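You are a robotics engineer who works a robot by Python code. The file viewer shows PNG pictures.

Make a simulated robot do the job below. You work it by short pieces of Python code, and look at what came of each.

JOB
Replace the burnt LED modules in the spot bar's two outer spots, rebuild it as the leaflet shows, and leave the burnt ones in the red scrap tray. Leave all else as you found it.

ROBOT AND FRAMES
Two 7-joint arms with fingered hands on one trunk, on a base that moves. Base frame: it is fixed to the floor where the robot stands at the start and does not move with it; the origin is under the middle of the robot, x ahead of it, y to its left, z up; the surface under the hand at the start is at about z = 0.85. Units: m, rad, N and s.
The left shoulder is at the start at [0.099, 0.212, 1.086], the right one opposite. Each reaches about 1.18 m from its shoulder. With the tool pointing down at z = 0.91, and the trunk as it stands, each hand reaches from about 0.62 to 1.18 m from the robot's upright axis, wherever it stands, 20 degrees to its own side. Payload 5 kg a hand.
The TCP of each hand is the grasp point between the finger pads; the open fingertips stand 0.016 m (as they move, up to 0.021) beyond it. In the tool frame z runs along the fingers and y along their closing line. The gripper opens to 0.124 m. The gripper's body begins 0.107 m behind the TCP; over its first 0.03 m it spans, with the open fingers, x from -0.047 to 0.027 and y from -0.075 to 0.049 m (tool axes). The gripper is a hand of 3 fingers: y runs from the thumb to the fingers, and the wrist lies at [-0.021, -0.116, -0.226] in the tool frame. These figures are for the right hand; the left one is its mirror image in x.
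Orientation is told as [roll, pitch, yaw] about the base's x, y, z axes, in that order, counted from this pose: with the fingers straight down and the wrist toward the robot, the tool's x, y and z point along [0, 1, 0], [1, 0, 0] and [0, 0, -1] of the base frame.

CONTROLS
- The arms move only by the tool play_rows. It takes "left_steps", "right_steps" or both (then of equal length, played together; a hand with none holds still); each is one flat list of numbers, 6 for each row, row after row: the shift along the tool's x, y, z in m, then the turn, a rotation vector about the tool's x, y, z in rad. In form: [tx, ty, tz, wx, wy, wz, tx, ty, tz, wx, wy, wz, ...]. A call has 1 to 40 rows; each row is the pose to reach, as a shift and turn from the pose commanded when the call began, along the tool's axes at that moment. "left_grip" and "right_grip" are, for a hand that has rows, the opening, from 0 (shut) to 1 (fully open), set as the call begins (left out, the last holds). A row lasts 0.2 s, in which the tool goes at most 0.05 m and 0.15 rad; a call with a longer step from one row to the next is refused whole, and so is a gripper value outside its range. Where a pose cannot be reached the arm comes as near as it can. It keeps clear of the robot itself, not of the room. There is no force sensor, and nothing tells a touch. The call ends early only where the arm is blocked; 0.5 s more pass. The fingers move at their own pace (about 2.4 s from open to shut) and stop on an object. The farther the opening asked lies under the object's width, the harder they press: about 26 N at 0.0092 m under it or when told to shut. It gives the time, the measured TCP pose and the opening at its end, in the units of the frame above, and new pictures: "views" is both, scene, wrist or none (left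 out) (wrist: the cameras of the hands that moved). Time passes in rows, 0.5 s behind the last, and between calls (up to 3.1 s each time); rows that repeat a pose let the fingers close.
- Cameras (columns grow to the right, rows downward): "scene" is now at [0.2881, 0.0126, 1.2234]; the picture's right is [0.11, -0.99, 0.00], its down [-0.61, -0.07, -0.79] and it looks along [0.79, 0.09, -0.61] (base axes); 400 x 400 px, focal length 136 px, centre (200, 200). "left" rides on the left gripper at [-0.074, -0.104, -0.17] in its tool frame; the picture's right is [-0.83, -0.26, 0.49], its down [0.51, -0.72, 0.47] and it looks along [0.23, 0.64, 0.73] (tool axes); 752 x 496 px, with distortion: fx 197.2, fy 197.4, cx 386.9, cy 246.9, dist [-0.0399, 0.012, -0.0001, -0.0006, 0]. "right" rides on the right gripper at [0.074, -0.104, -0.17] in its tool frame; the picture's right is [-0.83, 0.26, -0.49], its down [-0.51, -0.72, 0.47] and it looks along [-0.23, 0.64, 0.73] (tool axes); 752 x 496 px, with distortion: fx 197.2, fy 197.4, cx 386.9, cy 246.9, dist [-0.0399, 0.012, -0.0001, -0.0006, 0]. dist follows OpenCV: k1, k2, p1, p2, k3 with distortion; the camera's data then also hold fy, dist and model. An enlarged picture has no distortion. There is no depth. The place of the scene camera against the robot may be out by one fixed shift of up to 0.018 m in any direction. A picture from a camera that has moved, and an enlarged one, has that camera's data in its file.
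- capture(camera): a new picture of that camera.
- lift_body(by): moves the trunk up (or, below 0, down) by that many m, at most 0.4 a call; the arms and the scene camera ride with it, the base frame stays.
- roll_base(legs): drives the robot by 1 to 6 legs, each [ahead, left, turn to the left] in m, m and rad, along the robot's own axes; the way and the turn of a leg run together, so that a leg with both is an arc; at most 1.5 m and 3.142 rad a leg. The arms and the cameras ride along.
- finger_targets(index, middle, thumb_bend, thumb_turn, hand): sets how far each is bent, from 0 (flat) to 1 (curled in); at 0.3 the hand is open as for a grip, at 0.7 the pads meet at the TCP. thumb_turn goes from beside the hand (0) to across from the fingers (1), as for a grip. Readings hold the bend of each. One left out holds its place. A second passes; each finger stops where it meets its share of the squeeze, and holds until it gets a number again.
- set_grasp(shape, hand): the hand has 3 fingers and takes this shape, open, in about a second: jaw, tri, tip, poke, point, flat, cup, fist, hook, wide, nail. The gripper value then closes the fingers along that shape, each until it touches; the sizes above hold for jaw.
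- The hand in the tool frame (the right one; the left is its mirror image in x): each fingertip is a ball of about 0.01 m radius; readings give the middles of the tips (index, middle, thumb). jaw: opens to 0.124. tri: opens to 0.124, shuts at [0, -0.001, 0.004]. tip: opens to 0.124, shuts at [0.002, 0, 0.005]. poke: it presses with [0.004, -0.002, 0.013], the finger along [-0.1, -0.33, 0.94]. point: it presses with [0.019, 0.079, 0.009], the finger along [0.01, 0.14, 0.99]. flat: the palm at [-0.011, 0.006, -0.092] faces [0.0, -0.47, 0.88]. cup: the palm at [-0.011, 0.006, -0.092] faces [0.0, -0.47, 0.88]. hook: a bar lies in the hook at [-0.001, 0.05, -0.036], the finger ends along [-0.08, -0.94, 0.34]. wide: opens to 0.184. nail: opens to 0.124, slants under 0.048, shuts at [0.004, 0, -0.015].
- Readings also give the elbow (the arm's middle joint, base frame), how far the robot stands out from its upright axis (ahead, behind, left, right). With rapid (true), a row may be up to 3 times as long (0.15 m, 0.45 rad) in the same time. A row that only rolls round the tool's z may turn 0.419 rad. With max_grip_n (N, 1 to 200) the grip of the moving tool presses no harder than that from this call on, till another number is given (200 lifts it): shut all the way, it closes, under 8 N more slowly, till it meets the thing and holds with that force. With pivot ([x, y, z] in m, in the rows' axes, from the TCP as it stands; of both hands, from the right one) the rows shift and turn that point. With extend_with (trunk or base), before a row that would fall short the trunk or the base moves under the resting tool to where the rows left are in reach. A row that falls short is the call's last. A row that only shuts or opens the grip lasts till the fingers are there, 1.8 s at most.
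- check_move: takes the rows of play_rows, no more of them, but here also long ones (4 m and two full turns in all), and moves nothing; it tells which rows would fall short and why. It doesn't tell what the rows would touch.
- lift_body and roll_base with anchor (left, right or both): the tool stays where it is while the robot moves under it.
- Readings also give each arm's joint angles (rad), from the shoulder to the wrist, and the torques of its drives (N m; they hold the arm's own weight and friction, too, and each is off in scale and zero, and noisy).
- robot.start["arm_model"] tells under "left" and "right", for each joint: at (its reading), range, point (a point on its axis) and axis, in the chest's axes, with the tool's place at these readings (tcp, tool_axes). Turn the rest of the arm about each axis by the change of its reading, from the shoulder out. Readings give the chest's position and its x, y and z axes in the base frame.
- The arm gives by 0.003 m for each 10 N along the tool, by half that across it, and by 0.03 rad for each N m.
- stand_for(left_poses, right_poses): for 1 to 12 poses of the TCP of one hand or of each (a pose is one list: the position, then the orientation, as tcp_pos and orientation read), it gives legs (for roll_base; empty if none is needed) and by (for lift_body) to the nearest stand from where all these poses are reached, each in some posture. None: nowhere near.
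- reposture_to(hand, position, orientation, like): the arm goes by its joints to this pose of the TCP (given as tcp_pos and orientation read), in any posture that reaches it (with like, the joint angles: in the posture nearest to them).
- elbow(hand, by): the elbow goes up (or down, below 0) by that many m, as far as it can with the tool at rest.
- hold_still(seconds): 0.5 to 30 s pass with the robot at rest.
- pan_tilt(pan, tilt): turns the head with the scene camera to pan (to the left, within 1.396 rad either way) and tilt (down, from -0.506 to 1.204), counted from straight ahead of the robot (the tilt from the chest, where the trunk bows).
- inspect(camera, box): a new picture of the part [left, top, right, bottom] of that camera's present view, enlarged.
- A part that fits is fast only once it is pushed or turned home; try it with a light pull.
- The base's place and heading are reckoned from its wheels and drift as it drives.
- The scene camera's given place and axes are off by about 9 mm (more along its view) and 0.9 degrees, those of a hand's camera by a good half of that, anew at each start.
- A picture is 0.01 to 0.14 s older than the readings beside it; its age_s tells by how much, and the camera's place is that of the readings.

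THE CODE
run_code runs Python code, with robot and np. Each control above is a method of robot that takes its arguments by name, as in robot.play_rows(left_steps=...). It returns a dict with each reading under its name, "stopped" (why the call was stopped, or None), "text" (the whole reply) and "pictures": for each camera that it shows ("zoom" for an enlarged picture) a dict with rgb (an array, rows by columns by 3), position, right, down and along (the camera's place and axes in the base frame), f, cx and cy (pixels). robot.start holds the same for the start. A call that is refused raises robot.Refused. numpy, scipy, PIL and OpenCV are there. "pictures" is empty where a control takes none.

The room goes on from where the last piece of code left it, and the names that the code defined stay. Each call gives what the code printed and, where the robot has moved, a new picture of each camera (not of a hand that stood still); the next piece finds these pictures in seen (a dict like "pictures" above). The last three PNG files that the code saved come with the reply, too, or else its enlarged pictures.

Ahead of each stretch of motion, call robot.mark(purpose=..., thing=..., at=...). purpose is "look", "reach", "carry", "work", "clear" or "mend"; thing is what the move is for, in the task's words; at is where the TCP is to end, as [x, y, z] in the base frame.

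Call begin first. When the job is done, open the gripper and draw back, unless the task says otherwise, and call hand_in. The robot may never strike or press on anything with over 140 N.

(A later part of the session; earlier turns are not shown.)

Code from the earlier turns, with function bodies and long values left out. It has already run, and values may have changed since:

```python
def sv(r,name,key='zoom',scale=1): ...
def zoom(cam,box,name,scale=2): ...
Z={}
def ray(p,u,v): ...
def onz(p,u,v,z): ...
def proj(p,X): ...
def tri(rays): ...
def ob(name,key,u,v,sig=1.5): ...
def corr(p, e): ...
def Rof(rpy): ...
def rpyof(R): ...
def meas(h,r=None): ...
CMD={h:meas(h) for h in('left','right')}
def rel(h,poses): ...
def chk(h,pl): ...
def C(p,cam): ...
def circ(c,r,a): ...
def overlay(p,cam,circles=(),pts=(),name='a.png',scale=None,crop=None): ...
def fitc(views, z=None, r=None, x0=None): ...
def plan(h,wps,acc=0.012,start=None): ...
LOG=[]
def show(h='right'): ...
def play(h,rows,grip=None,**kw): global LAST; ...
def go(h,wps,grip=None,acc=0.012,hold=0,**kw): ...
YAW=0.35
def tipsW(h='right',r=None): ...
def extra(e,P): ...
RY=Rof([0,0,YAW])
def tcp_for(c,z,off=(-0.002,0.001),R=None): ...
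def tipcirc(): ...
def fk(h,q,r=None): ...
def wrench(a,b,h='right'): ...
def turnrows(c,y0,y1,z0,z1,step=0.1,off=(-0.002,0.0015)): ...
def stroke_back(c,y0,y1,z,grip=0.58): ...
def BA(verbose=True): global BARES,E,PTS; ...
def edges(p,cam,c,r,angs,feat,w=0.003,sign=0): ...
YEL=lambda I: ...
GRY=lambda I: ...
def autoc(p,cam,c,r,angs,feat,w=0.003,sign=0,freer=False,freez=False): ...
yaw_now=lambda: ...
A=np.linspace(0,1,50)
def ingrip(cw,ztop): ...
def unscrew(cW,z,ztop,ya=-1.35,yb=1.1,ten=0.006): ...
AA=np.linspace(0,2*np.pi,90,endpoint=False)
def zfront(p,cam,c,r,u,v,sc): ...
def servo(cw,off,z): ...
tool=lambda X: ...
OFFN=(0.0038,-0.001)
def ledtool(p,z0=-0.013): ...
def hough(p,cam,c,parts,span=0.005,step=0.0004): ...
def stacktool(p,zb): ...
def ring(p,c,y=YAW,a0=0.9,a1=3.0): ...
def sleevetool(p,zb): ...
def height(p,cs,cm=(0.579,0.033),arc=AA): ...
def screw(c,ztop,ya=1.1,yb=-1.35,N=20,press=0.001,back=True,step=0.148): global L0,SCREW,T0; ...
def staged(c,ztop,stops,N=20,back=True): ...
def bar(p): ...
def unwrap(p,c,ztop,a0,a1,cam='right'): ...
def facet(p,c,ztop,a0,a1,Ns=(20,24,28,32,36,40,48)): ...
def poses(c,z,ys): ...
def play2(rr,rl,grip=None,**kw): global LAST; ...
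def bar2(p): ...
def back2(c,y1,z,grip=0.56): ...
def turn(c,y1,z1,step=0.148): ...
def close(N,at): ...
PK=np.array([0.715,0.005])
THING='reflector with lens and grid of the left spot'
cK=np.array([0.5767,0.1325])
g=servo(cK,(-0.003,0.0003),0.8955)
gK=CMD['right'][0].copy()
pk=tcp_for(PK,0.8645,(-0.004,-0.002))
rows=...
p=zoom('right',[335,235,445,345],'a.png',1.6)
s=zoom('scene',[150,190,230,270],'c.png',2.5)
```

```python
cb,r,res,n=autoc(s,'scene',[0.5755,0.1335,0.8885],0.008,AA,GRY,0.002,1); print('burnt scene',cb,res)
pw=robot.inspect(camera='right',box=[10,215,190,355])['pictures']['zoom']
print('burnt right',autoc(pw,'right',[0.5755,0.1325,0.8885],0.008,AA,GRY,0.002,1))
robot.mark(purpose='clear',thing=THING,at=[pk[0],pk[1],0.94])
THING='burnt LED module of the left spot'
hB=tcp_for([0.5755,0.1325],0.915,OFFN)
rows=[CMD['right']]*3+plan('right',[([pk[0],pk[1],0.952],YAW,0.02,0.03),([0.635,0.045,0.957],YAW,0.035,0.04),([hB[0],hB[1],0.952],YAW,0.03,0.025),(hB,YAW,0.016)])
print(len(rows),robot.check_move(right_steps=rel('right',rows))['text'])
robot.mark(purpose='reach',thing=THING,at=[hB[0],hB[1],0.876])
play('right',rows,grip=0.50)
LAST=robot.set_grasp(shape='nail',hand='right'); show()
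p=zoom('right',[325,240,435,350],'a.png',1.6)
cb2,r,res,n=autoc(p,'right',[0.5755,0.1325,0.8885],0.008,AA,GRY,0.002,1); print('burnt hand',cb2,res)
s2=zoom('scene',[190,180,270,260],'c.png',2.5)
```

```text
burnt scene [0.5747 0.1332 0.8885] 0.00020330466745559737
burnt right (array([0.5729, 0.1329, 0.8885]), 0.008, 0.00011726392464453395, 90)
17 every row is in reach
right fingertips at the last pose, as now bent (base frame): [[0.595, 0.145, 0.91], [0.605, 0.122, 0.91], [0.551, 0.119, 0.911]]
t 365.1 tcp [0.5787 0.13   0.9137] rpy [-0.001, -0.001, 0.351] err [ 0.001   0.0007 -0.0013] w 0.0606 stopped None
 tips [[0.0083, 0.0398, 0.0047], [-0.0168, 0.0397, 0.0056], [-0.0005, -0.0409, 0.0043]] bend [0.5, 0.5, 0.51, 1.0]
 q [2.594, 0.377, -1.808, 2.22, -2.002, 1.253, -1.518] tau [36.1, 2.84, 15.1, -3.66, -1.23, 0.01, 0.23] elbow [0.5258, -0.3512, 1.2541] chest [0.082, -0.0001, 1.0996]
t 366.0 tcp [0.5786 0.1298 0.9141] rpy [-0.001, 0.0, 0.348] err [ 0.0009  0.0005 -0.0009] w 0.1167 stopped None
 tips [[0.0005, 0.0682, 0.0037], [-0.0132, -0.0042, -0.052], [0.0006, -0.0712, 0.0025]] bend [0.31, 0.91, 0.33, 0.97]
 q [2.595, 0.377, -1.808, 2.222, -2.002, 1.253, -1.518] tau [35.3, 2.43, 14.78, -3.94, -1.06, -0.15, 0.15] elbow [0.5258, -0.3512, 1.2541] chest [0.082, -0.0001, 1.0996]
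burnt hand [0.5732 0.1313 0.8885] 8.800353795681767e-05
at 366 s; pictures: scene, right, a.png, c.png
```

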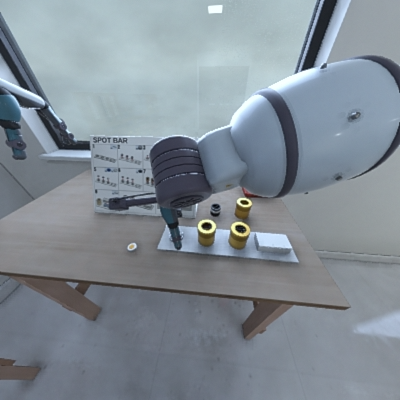

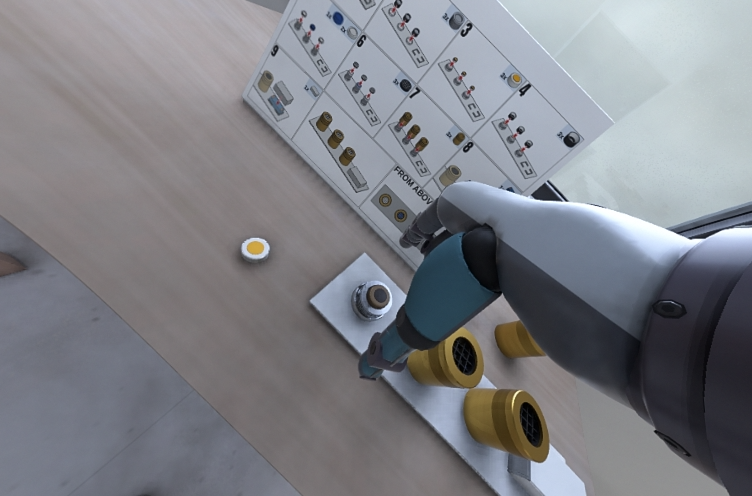

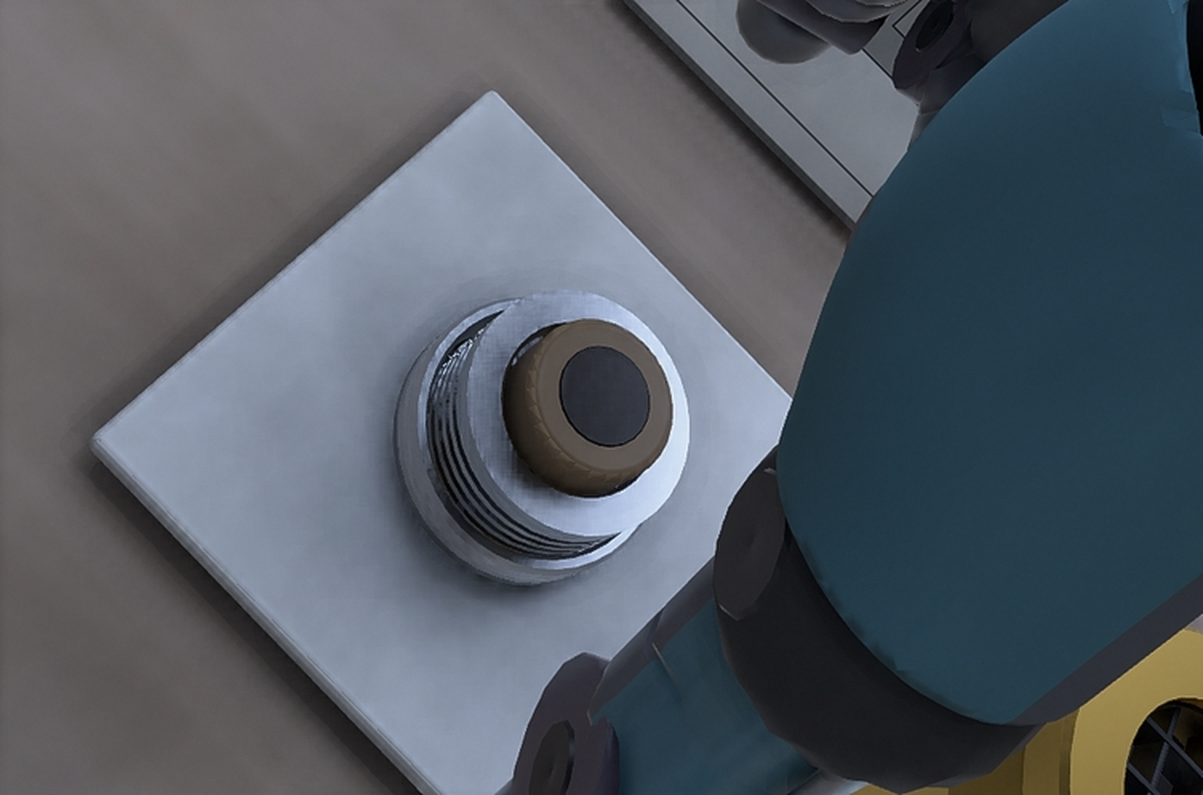

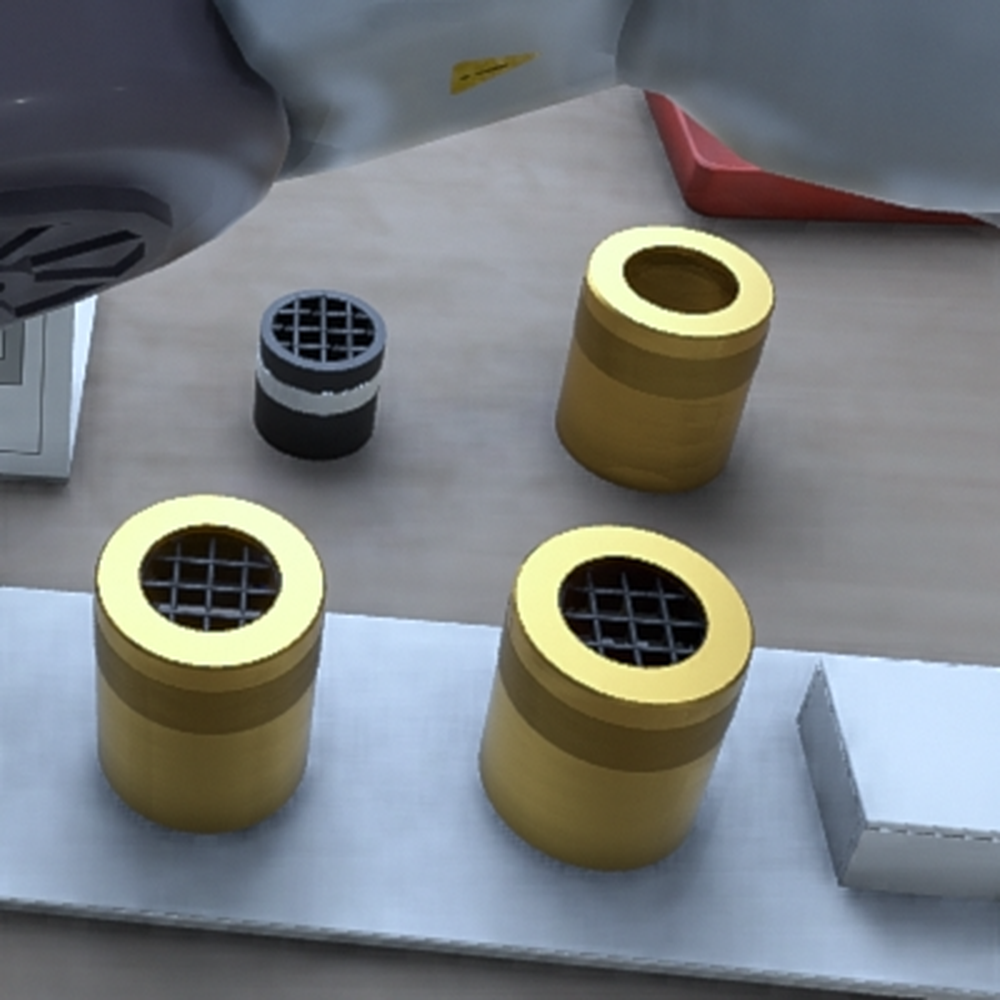

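```python
for i,l in enumerate(LOG):
    if l.get('right_shape')=='nail': print(i,l['time_s'],l['right_tcp_pos'],l['right_gripper_width'],l['right_fingertips'][0],l['right_fingertips'][2])
Z['L_burnt_hover']=p
cB=np.array([0.5736,0.1317])
g=servo(cB,OFFN,0.895); print(g)
rows=[CMD['right']]*4+plan('right',[(g,YAW,0.005)],acc=0.003)
rows+= [rows[-1]]*max(0,9-len(rows))
play('right',rows,grip=0.24)
p=zoom('right',[335,235,445,345],'a.png',1.6)
c3,r,res,n=autoc(p,'right',[cB[0],cB[1],0.8885],0.008,AA,GRY,0.002,1); pm,Rm=meas('right'); print('burnt hand',c3,res,Rm.T@(c3-pm))
```

```text
58 125.2 [0.5779, -0.0671, 0.9109] 0.0378 [0.0035, 0.0278, -0.0151] [0.0033, -0.0312, -0.0158]
59 127.2 [0.5821, -0.0713, 0.8762] 0.0305 [0.0034, 0.0247, -0.0144] [0.0033, -0.0264, -0.0181]
60 129.2 [0.5822, -0.0711, 0.876] 0.0208 [0.0056, 0.0196, -0.0151] [0.0029, -0.0211, -0.017]
61 130.3 [0.5818, -0.0707, 0.8932] 0.0202 [0.0056, 0.0196, -0.0151] [0.0029, -0.0211, -0.017]
62 133.9 [0.9018, -0.2187, 0.8663] 0.0197 [0.0056, 0.0196, -0.0151] [0.0031, -0.0221, -0.0167]
63 135.5 [0.9027, -0.2186, 0.8663] 0.0351 [0.0042, 0.0285, -0.0142] [0.003, -0.0275, -0.017]
64 138.5 [0.7252, -0.0761, 0.8681] 0.0351 [0.0042, 0.0285, -0.0142] [0.003, -0.0275, -0.017]
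65 140.1 [0.7268, -0.0781, 0.8478] 0.0351 [0.0042, 0.0285, -0.0142] [0.003, -0.0275, -0.017]
66 141.9 [0.7267, -0.0781, 0.848] 0.0198 [0.0047, 0.0173, -0.0145] [0.0035, -0.0228, -0.0167]
67 145.1 [0.5831, -0.0719, 0.8939] 0.0186 [0.0057, 0.0178, -0.0152] [0.0035, -0.0222, -0.0168]
68 146.8 [0.5862, -0.0705, 0.8791] 0.0175 [0.0062, 0.0174, -0.0132] [0.0035, -0.0222, -0.0168]
69 148.0 [0.585, -0.0722, 0.8772] 0.0176 [0.0045, 0.017, -0.0142] [0.0035, -0.0222, -0.0168]
70 150.1 [0.5838, -0.0725, 0.9185] 0.0365 [0.0039, 0.0277, -0.014] [0.0026, -0.0293, -0.017]
[0.575  0.1279 0.895 ]
t 370.5 tcp [0.5746 0.1279 0.8946] rpy [0.0, -0.001, 0.35] err [-0.0004 -0.     -0.0004] w 0.0311 stopped None
 tips [[0.0037, 0.025, -0.0147], [-0.0136, -0.0041, -0.0572], [0.0026, -0.0261, -0.0176]] bend [0.71, 0.93, 0.5, 1.0]
 q [2.567, 0.374, -1.827, 2.234, -2.047, 1.255, -1.492] tau [35.4, 1.92, 14.78, -3.04, -1.2, 0.05, 0.25] elbow [0.5287, -0.3529, 1.2431] chest [0.0821, -0.0001, 1.0996]
burnt hand [0.5758 0.1307 0.8885] 0.000145159779218312 [0.0023 0.0021 0.0061]
at 370 s; pictures: scene, right, a.png
```

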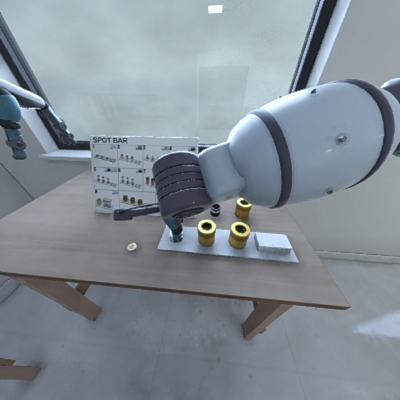

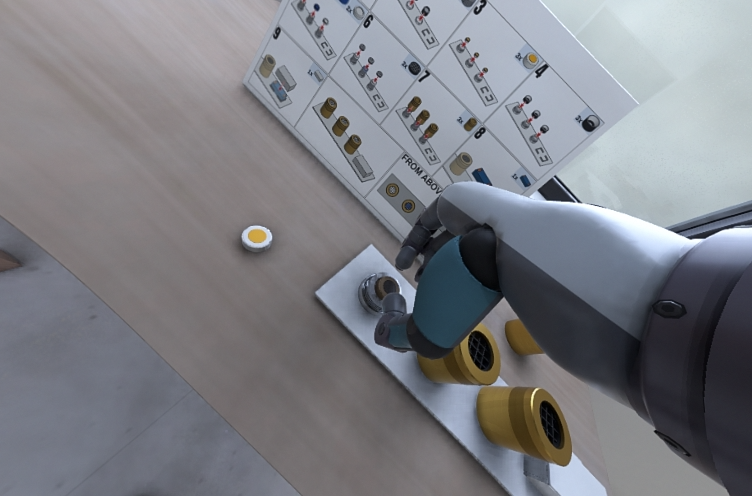

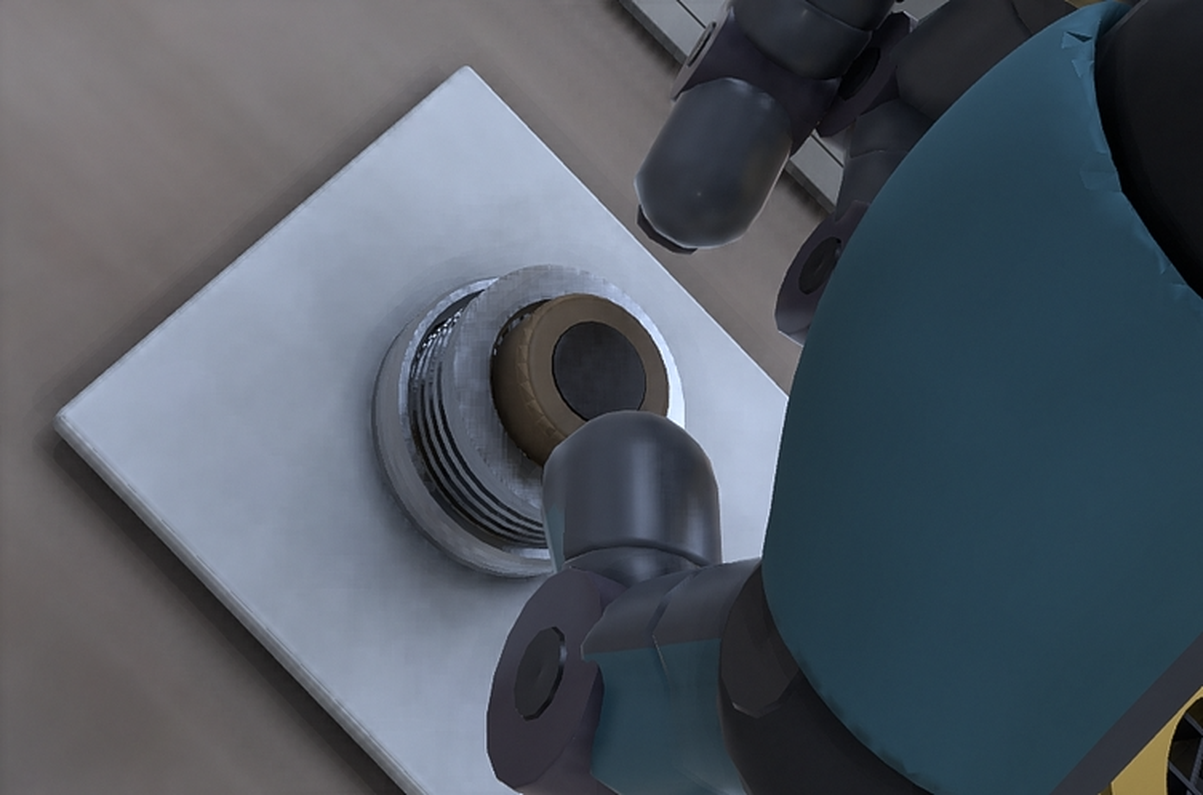

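```python
pm,Rm=meas('right')
print('cam in tool',Rm.T@(np.array(p['position'])-pm),Rm.T@np.array(p['along']))
def ideal(p,pos=None,R=None):
    """same picture, camera pose rebuilt from the commanded tool pose (no reading noise)"""
    pos=CMD['right'][0] if pos is None else pos; R=CMD['right'][1] if R is None else R
    pm,Rm=meas('right'); q=dict(p); D=R@Rm.T
    for k in ('right','down','along'): q[k]=D@np.array(p[k])
    q['position']=pos+R@np.array([0.074,-0.104,-0.17]); return q
vis=YAW-1.9+A*3.9
for nm,pp_ in (('as read',p),('ideal',ideal(p))):
    c3,r,res,n=autoc(pp_,'right',[0.5745,0.131,0.8885],0.008,vis,GRY,0.002,1); print(nm,c3,res,Rm.T@(c3-pm),RY.T@(c3-CMD['right'][0]))
    c4,r,res,n=autoc(pp_,'right',[0.5745,0.131,0.8885],0.008,vis,GRY,0.002,1,freer=True); print(c4,r,res)
tips=[pm+Rm@np.array(t) for t in LAST['right_fingertips']]
overlay(p,'right',[list(c3)+[0.008],[c3[0],c3[1],0.8803,0.02]],tips,'a.png')
h0=Z['L_burnt_hover']; print(h0['position'],hB, RY.T@(np.array(h0['position'])-hB))
```

```text
cam in tool [ 0.0736 -0.1025 -0.1702] [-0.2311  0.6406  0.7322]
as read [0.5759 0.1307 0.8885] 8.06881756787222e-05 [0.0022 0.0022 0.0061] [0.0023 0.0018 0.0065]
[0.5758 0.1306 0.8885] 0.008164938986392862 4.3534147134512494e-05
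ideal [0.5749 0.1306 0.8885] 7.693449383983433e-05 [0.0024 0.0012 0.0061] [0.0025 0.0009 0.0065]
[0.5747 0.1305 0.8885] 0.008170203748254955 5.177078835072284e-05
[0.454  0.1635 1.0831] [0.5777 0.1293 0.915 ] [ 0.0746 -0.1045 -0.1681]
at 370 s; pictures: a.png
```

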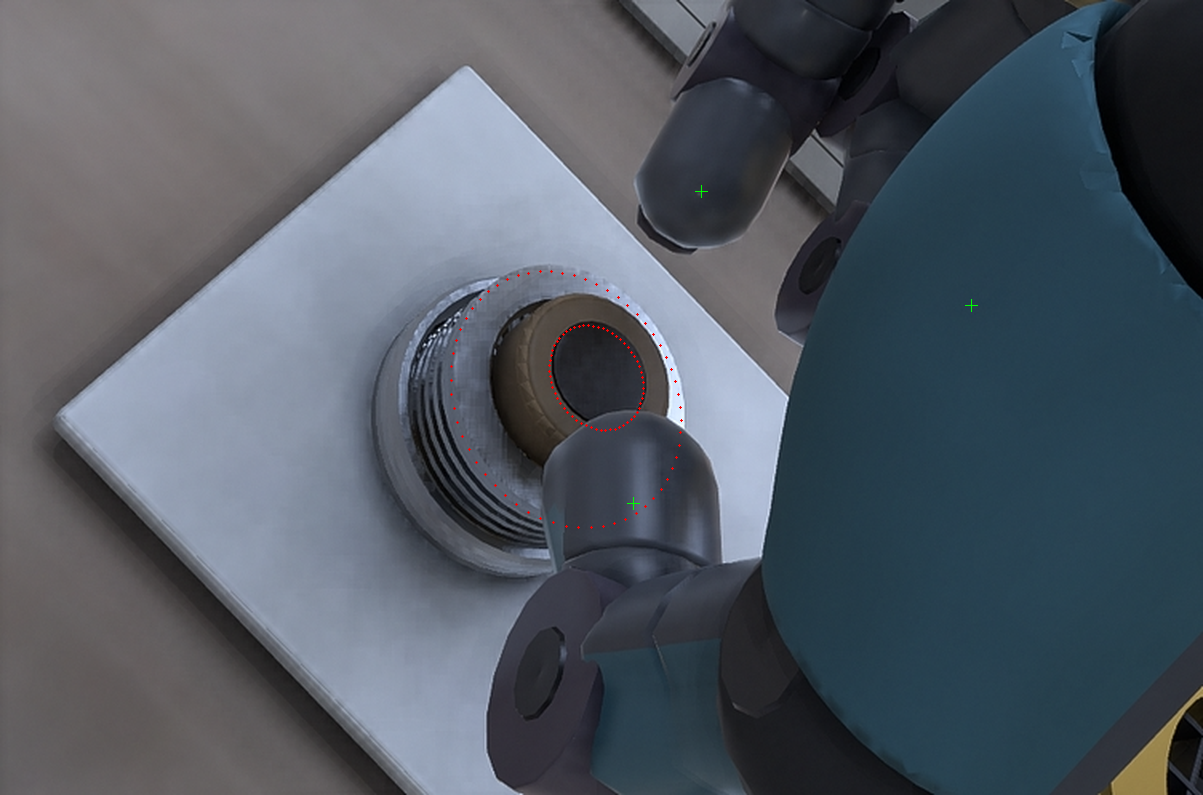

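```python
g=CMD['right'][0]+RY@np.array([-0.001,0.0016,0]); g[2]=0.8762
go('right',[([g[0],g[1],0.889],YAW,0.005,0.002),(g,YAW,0.005)],acc=0.003)
p=zoom('right',[345,245,435,335],'a.png',1.6)
c3,r,res,n=autoc(ideal(p),'right',[0.575,0.131,0.8885],0.008,YAW-1.6+A*3.2,GRY,0.002,1); print(c3,res,RY.T@(c3-CMD['right'][0]))
```

```text
t 372.0 tcp [0.5768 0.1281 0.8744] rpy [0.001, -0.001, 0.349] err [-0.      0.0005 -0.0018] w 0.0312 stopped None
 tips [[0.0037, 0.025, -0.0147], [-0.0136, -0.0041, -0.0572], [0.0026, -0.0261, -0.0176]] bend [0.71, 0.93, 0.5, 1.0]
 q [2.559, 0.367, -1.857, 2.234, -2.08, 1.241, -1.473] tau [35.41, 1.89, 14.39, -2.75, -1.09, 0.04, 0.2] elbow [0.5343, -0.3478, 1.2348] chest [0.0833, -0.0013, 1.0962]
[0.5755 0.1304 0.8885] 5.313175567134981e-05 [ 0.0032 -0.0003 -0.0123]
at 372 s; pictures: scene, right, a.png
```

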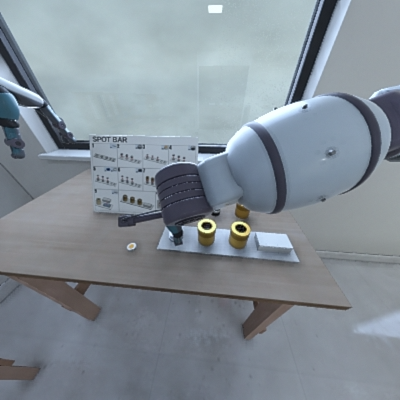

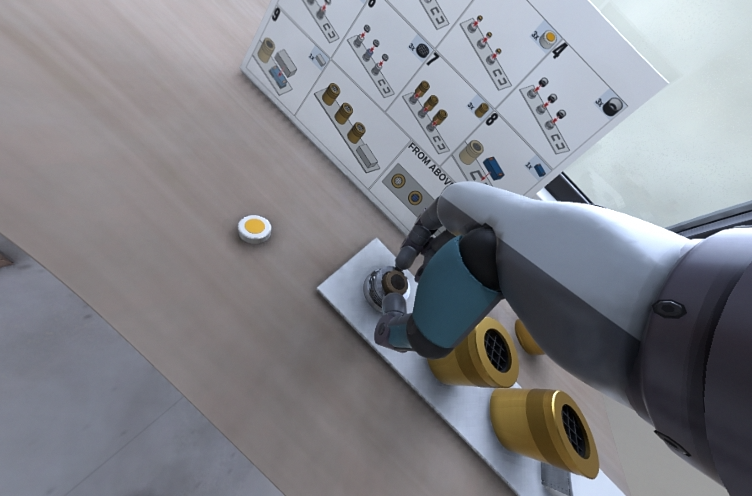

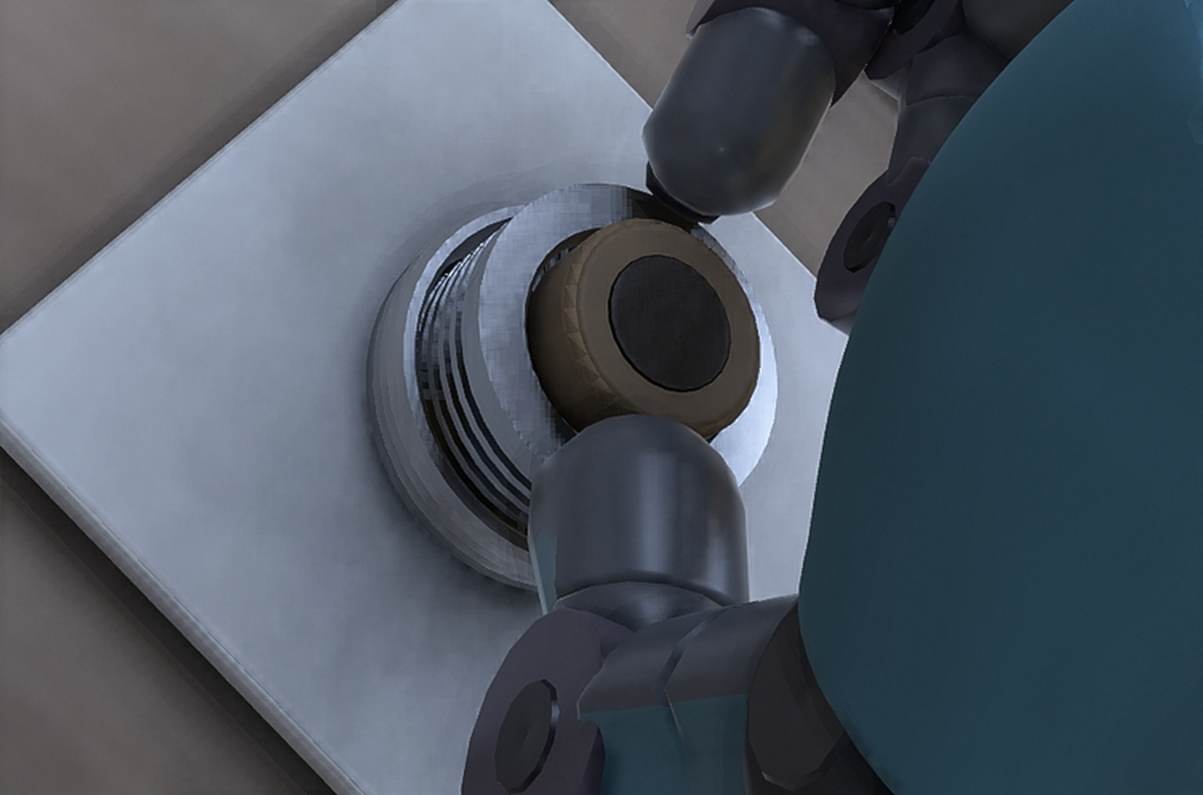

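```python
gB=CMD['right'][0].copy()
play('right',[CMD['right']],grip=0.0,max_grip_n=5)
p=zoom('right',[345,245,435,335],'a.png',1.6); mB=meas('right')[0].copy()
c3,r,res,n=autoc(ideal(p),'right',[0.575,0.131,0.8885],0.008,YAW-1.6+A*3.2,GRY,0.002,1); print(c3,res,RY.T@(c3-CMD['right'][0]))
Z['L_burnt_grip']=p
TR=np.array([0.897,-0.172]); tr=tcp_for(TR,0.866,OFFN)
robot.mark(purpose='carry',thing=THING,at=list(tr))
play('right',[(gB+[0,0,d],RY) for d in (0.004,0.011,0.018)])
p=zoom('right',[335,235,445,345],'b.png',1.6)
```

```text
t 373.3 tcp [0.577  0.1281 0.8745] rpy [0.001, -0.001, 0.349] err [ 0.0002  0.0005 -0.0017] w 0.0207 stopped None
 tips [[0.005, 0.0191, -0.0153], [-0.0122, -0.0045, -0.064], [0.0028, -0.0216, -0.0172]] bend [0.73, 0.97, 0.5, 1.0]
 q [2.559, 0.367, -1.857, 2.234, -2.079, 1.241, -1.473] tau [35.61, 2.36, 14.46, -2.01, -0.71, -0.16, 0.12] elbow [0.5357, -0.3494, 1.2342] chest [0.0834, -0.0014, 1.0962]
[0.5748 0.1307 0.8885] 4.181998728320334e-05 [ 0.0037 -0.0008 -0.0123]
t 374.4 tcp [0.5766 0.128  0.8942] rpy [-0.001, 0.0, 0.349] err [-0.0002  0.0004  0.    ] w 0.0178 stopped None
 tips [[0.0052, 0.0178, -0.0135], [-0.0129, -0.0021, -0.0691], [0.0032, -0.0211, -0.0152]] bend [0.73, 1.0, 0.5, 1.0]
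 q [2.58, 0.372, -1.834, 2.232, -2.042, 1.246, -1.492] tau [35.18, 1.85, 14.7, -3.4, -1.08, 0.01, 0.13] elbow [0.5265, -0.3521, 1.2456] chest [0.0833, -0.0013, 1.0962]
at 374 s; pictures: scene, right, a.png, b.png
```

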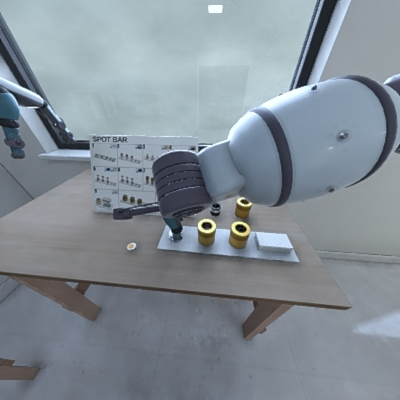

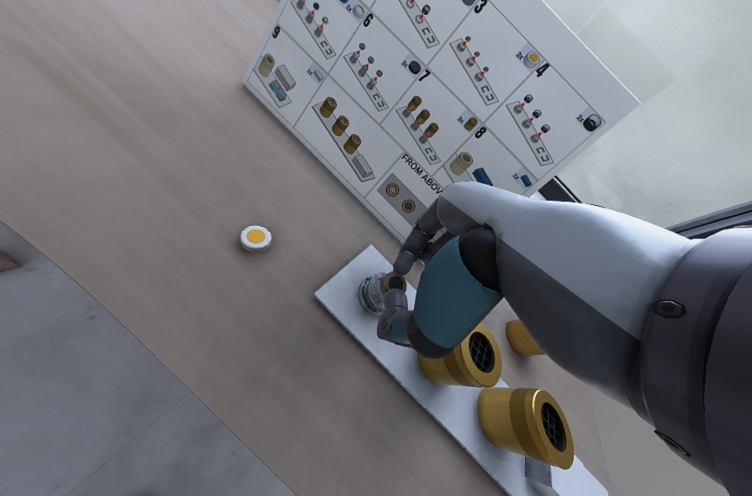

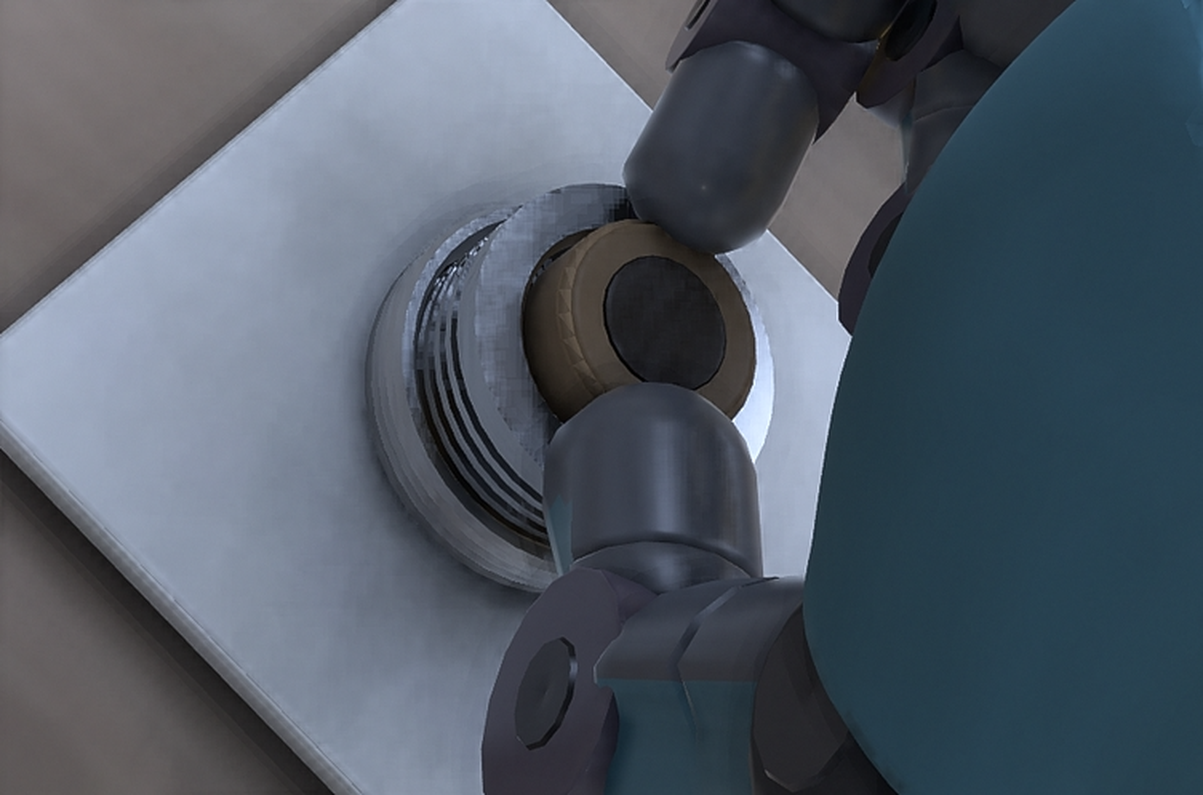

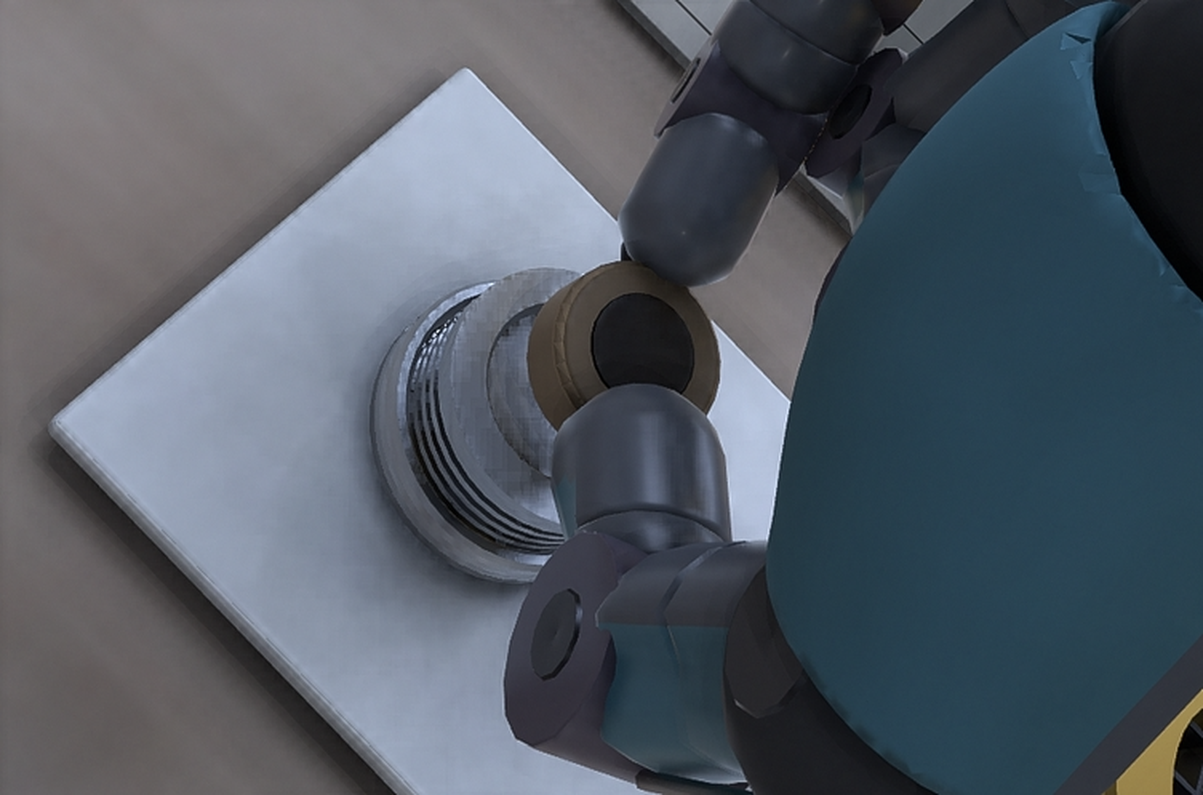

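```python
pl=zoom('left',[640,200,752,320],'a.png',1.6)
ps=zoom('scene',[225,170,290,215],'c.png',2.5)
pm,Rm=meas('right')
tips=[pm+Rm@np.array(t) for t in LAST['right_fingertips']]
grid=[pm+Rm@np.array([0.004,y,z]) for y in (-0.06,-0.05,-0.04,-0.03,0.03,0.04,0.05) for z in (0,-0.01,-0.02)]
overlay(pl,'left',[],grid,'b.png')
```

```text
at 374 s; pictures: a.png, c.png, b.png
```

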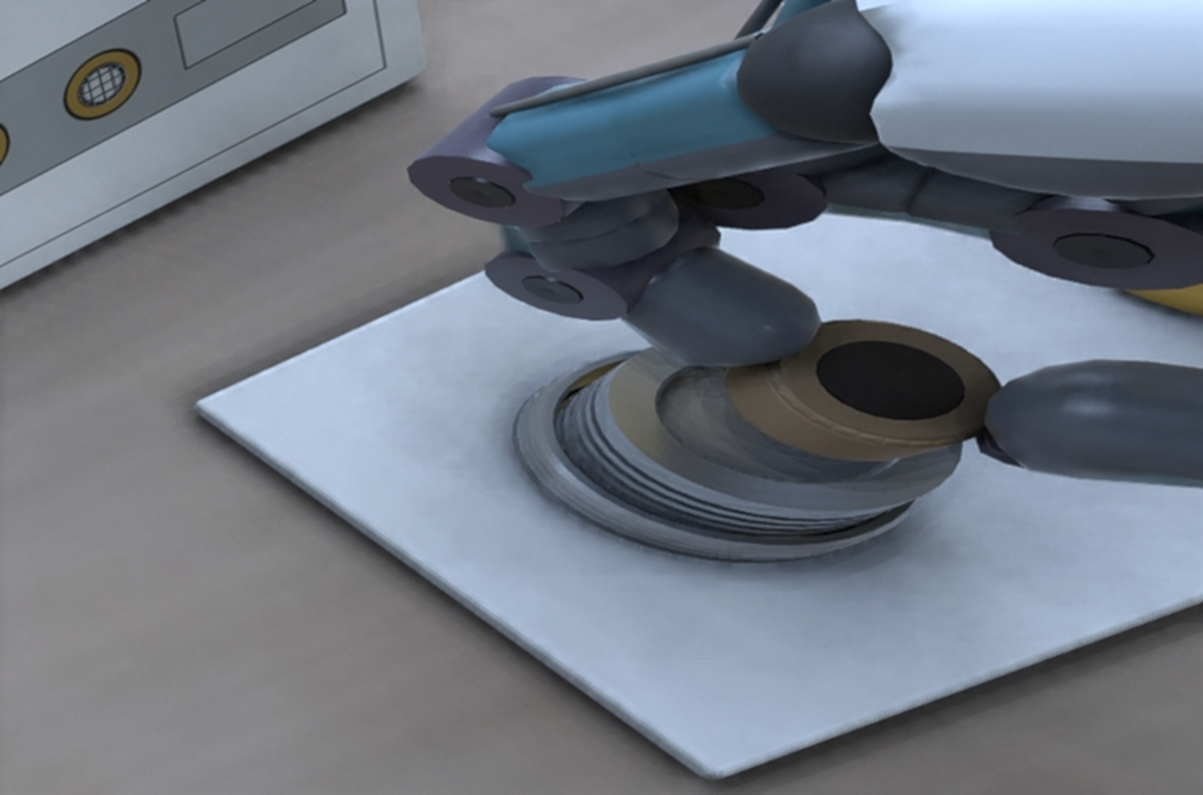

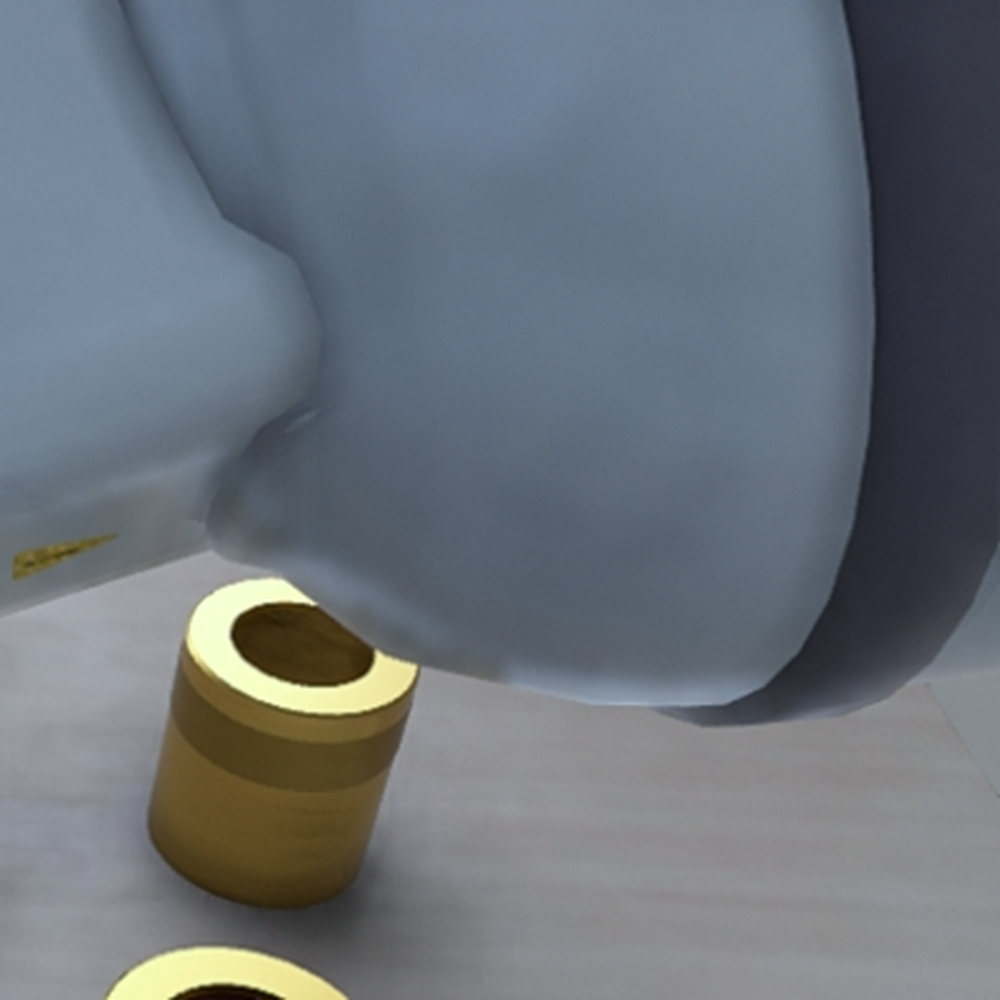

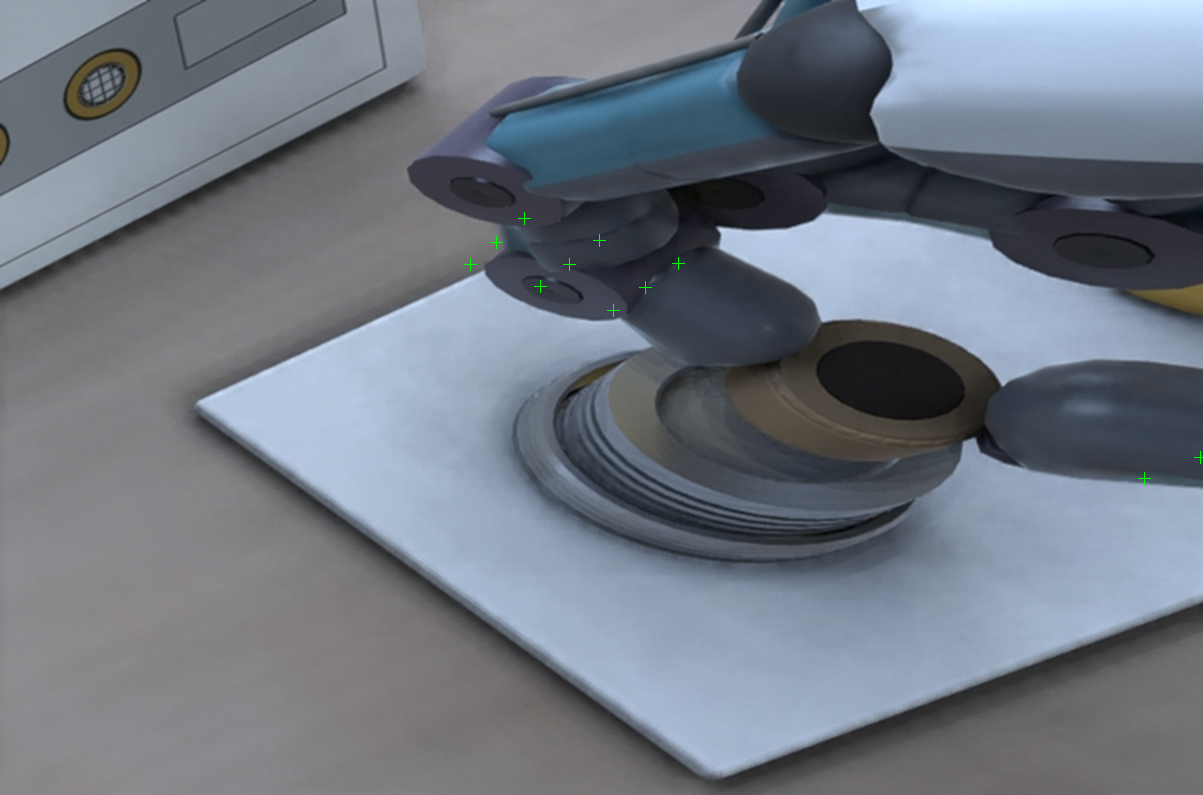

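```python
def onplane(pic,cam,uv,x):
    o,d=ray(C(pic,cam),uv[0]/1.6,uv[1]/1.6); o=Rm.T@(o-pm); d=Rm.T@d; return o+d*(x-o[0])/d[0]
for x in (0.014,0.017,0.02):
    print(x,'index pin',onplane(pl,'left',(552,289),x),'thumb pin',onplane(p,'right',(555,632),x))
print(chk('right',[[0.577,0.128,0.95,YAW],[0.64,0.03,0.955,YAW],[0.89,-0.175,0.95,YAW],[0.897,-0.175,0.855,YAW]]))
print(chk('right',[[0.577,0.128,0.95,YAW],[0.64,0.03,0.955,YAW],[0.89,-0.175,0.95,0.7],[0.897,-0.175,0.855,0.7]]))
```

```text
0.014 index pin [ 0.014   0.0397 -0.0145] thumb pin [ 0.014  -0.0493 -0.0262]
0.017 index pin [ 0.017   0.0401 -0.0187] thumb pin [ 0.017  -0.052  -0.0331]
0.02 index pin [ 0.02    0.0404 -0.0229] thumb pin [ 0.02   -0.0547 -0.0399]
every row is in reach
right fingertips at the last pose, as now bent (base frame): [[0.913, -0.164, 0.869], [0.899, -0.188, 0.924], [0.876, -0.18, 0.871]]
right hand would fall short: row 3, 4 (row 3: joint 7 at its end (1 is at the shoulder); short by 0.022 m and 0.035 rad; another posture of the arm reaches the last pose; with extend_with the robot looks for a place from which the rows are in reach)
right fingertips at the last pose, as now bent (base frame): [[0.908, -0.16, 0.869], [0.904, -0.187, 0.924], [0.879, -0.187, 0.871]]
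at 374 s; pictures: scene
```

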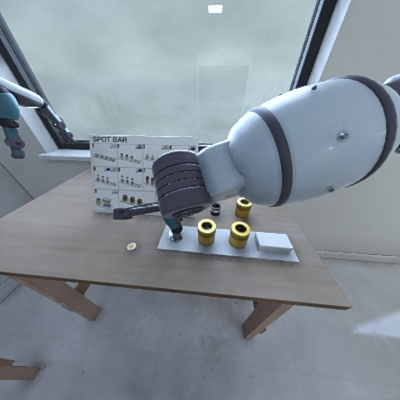

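```python
TR=np.array([0.900,-0.174]); tr=tcp_for(TR,0.862,OFFN); p0=CMD['right'][0]
robot.mark(purpose='carry',thing=THING,at=list(tr))
rows=plan('right',[([p0[0],p0[1],0.952],YAW,0.02,0.025),([0.65,0.025,0.955],YAW,0.04,0.05),([tr[0],tr[1],0.945],YAW,0.045,0.05),([tr[0],tr[1],0.875],YAW,0.02,0.005),(tr,YAW,0.007)],acc=0.010)
print(len(rows),robot.check_move(right_steps=rel('right',rows))['text'])
play('right',rows)
p=zoom('right',[305,205,485,365],'a.png',1.6)
s=zoom('scene',[150,200,210,260],'c.png',2.5); Z['L_pocket_scene']=s
```

```text
21 every row is in reach
right fingertips at the last pose, as now bent (base frame): [[0.918, -0.167, 0.876], [0.905, -0.191, 0.931], [0.881, -0.182, 0.878]]
t 379.0 tcp [ 0.9028 -0.1779  0.8626] rpy [-0.001, -0.002, 0.349] err [ 0.0006 -0.0007  0.0006] w 0.0178 stopped None
 tips [[0.0052, 0.0178, -0.0135], [-0.0129, -0.0021, -0.0691], [0.0032, -0.0211, -0.0152]] bend [0.73, 1.0, 0.5, 1.0]
 q [2.416, 0.759, -1.892, 1.571, -1.758, 0.826, -2.56] tau [43.43, -2.19, 17.5, -2.14, -0.29, -1.09, 0.14] elbow [0.4636, -0.5174, 1.1566] chest [0.0816, 0.001, 1.0997]
at 379 s; pictures: scene, right, a.png, c.png
```

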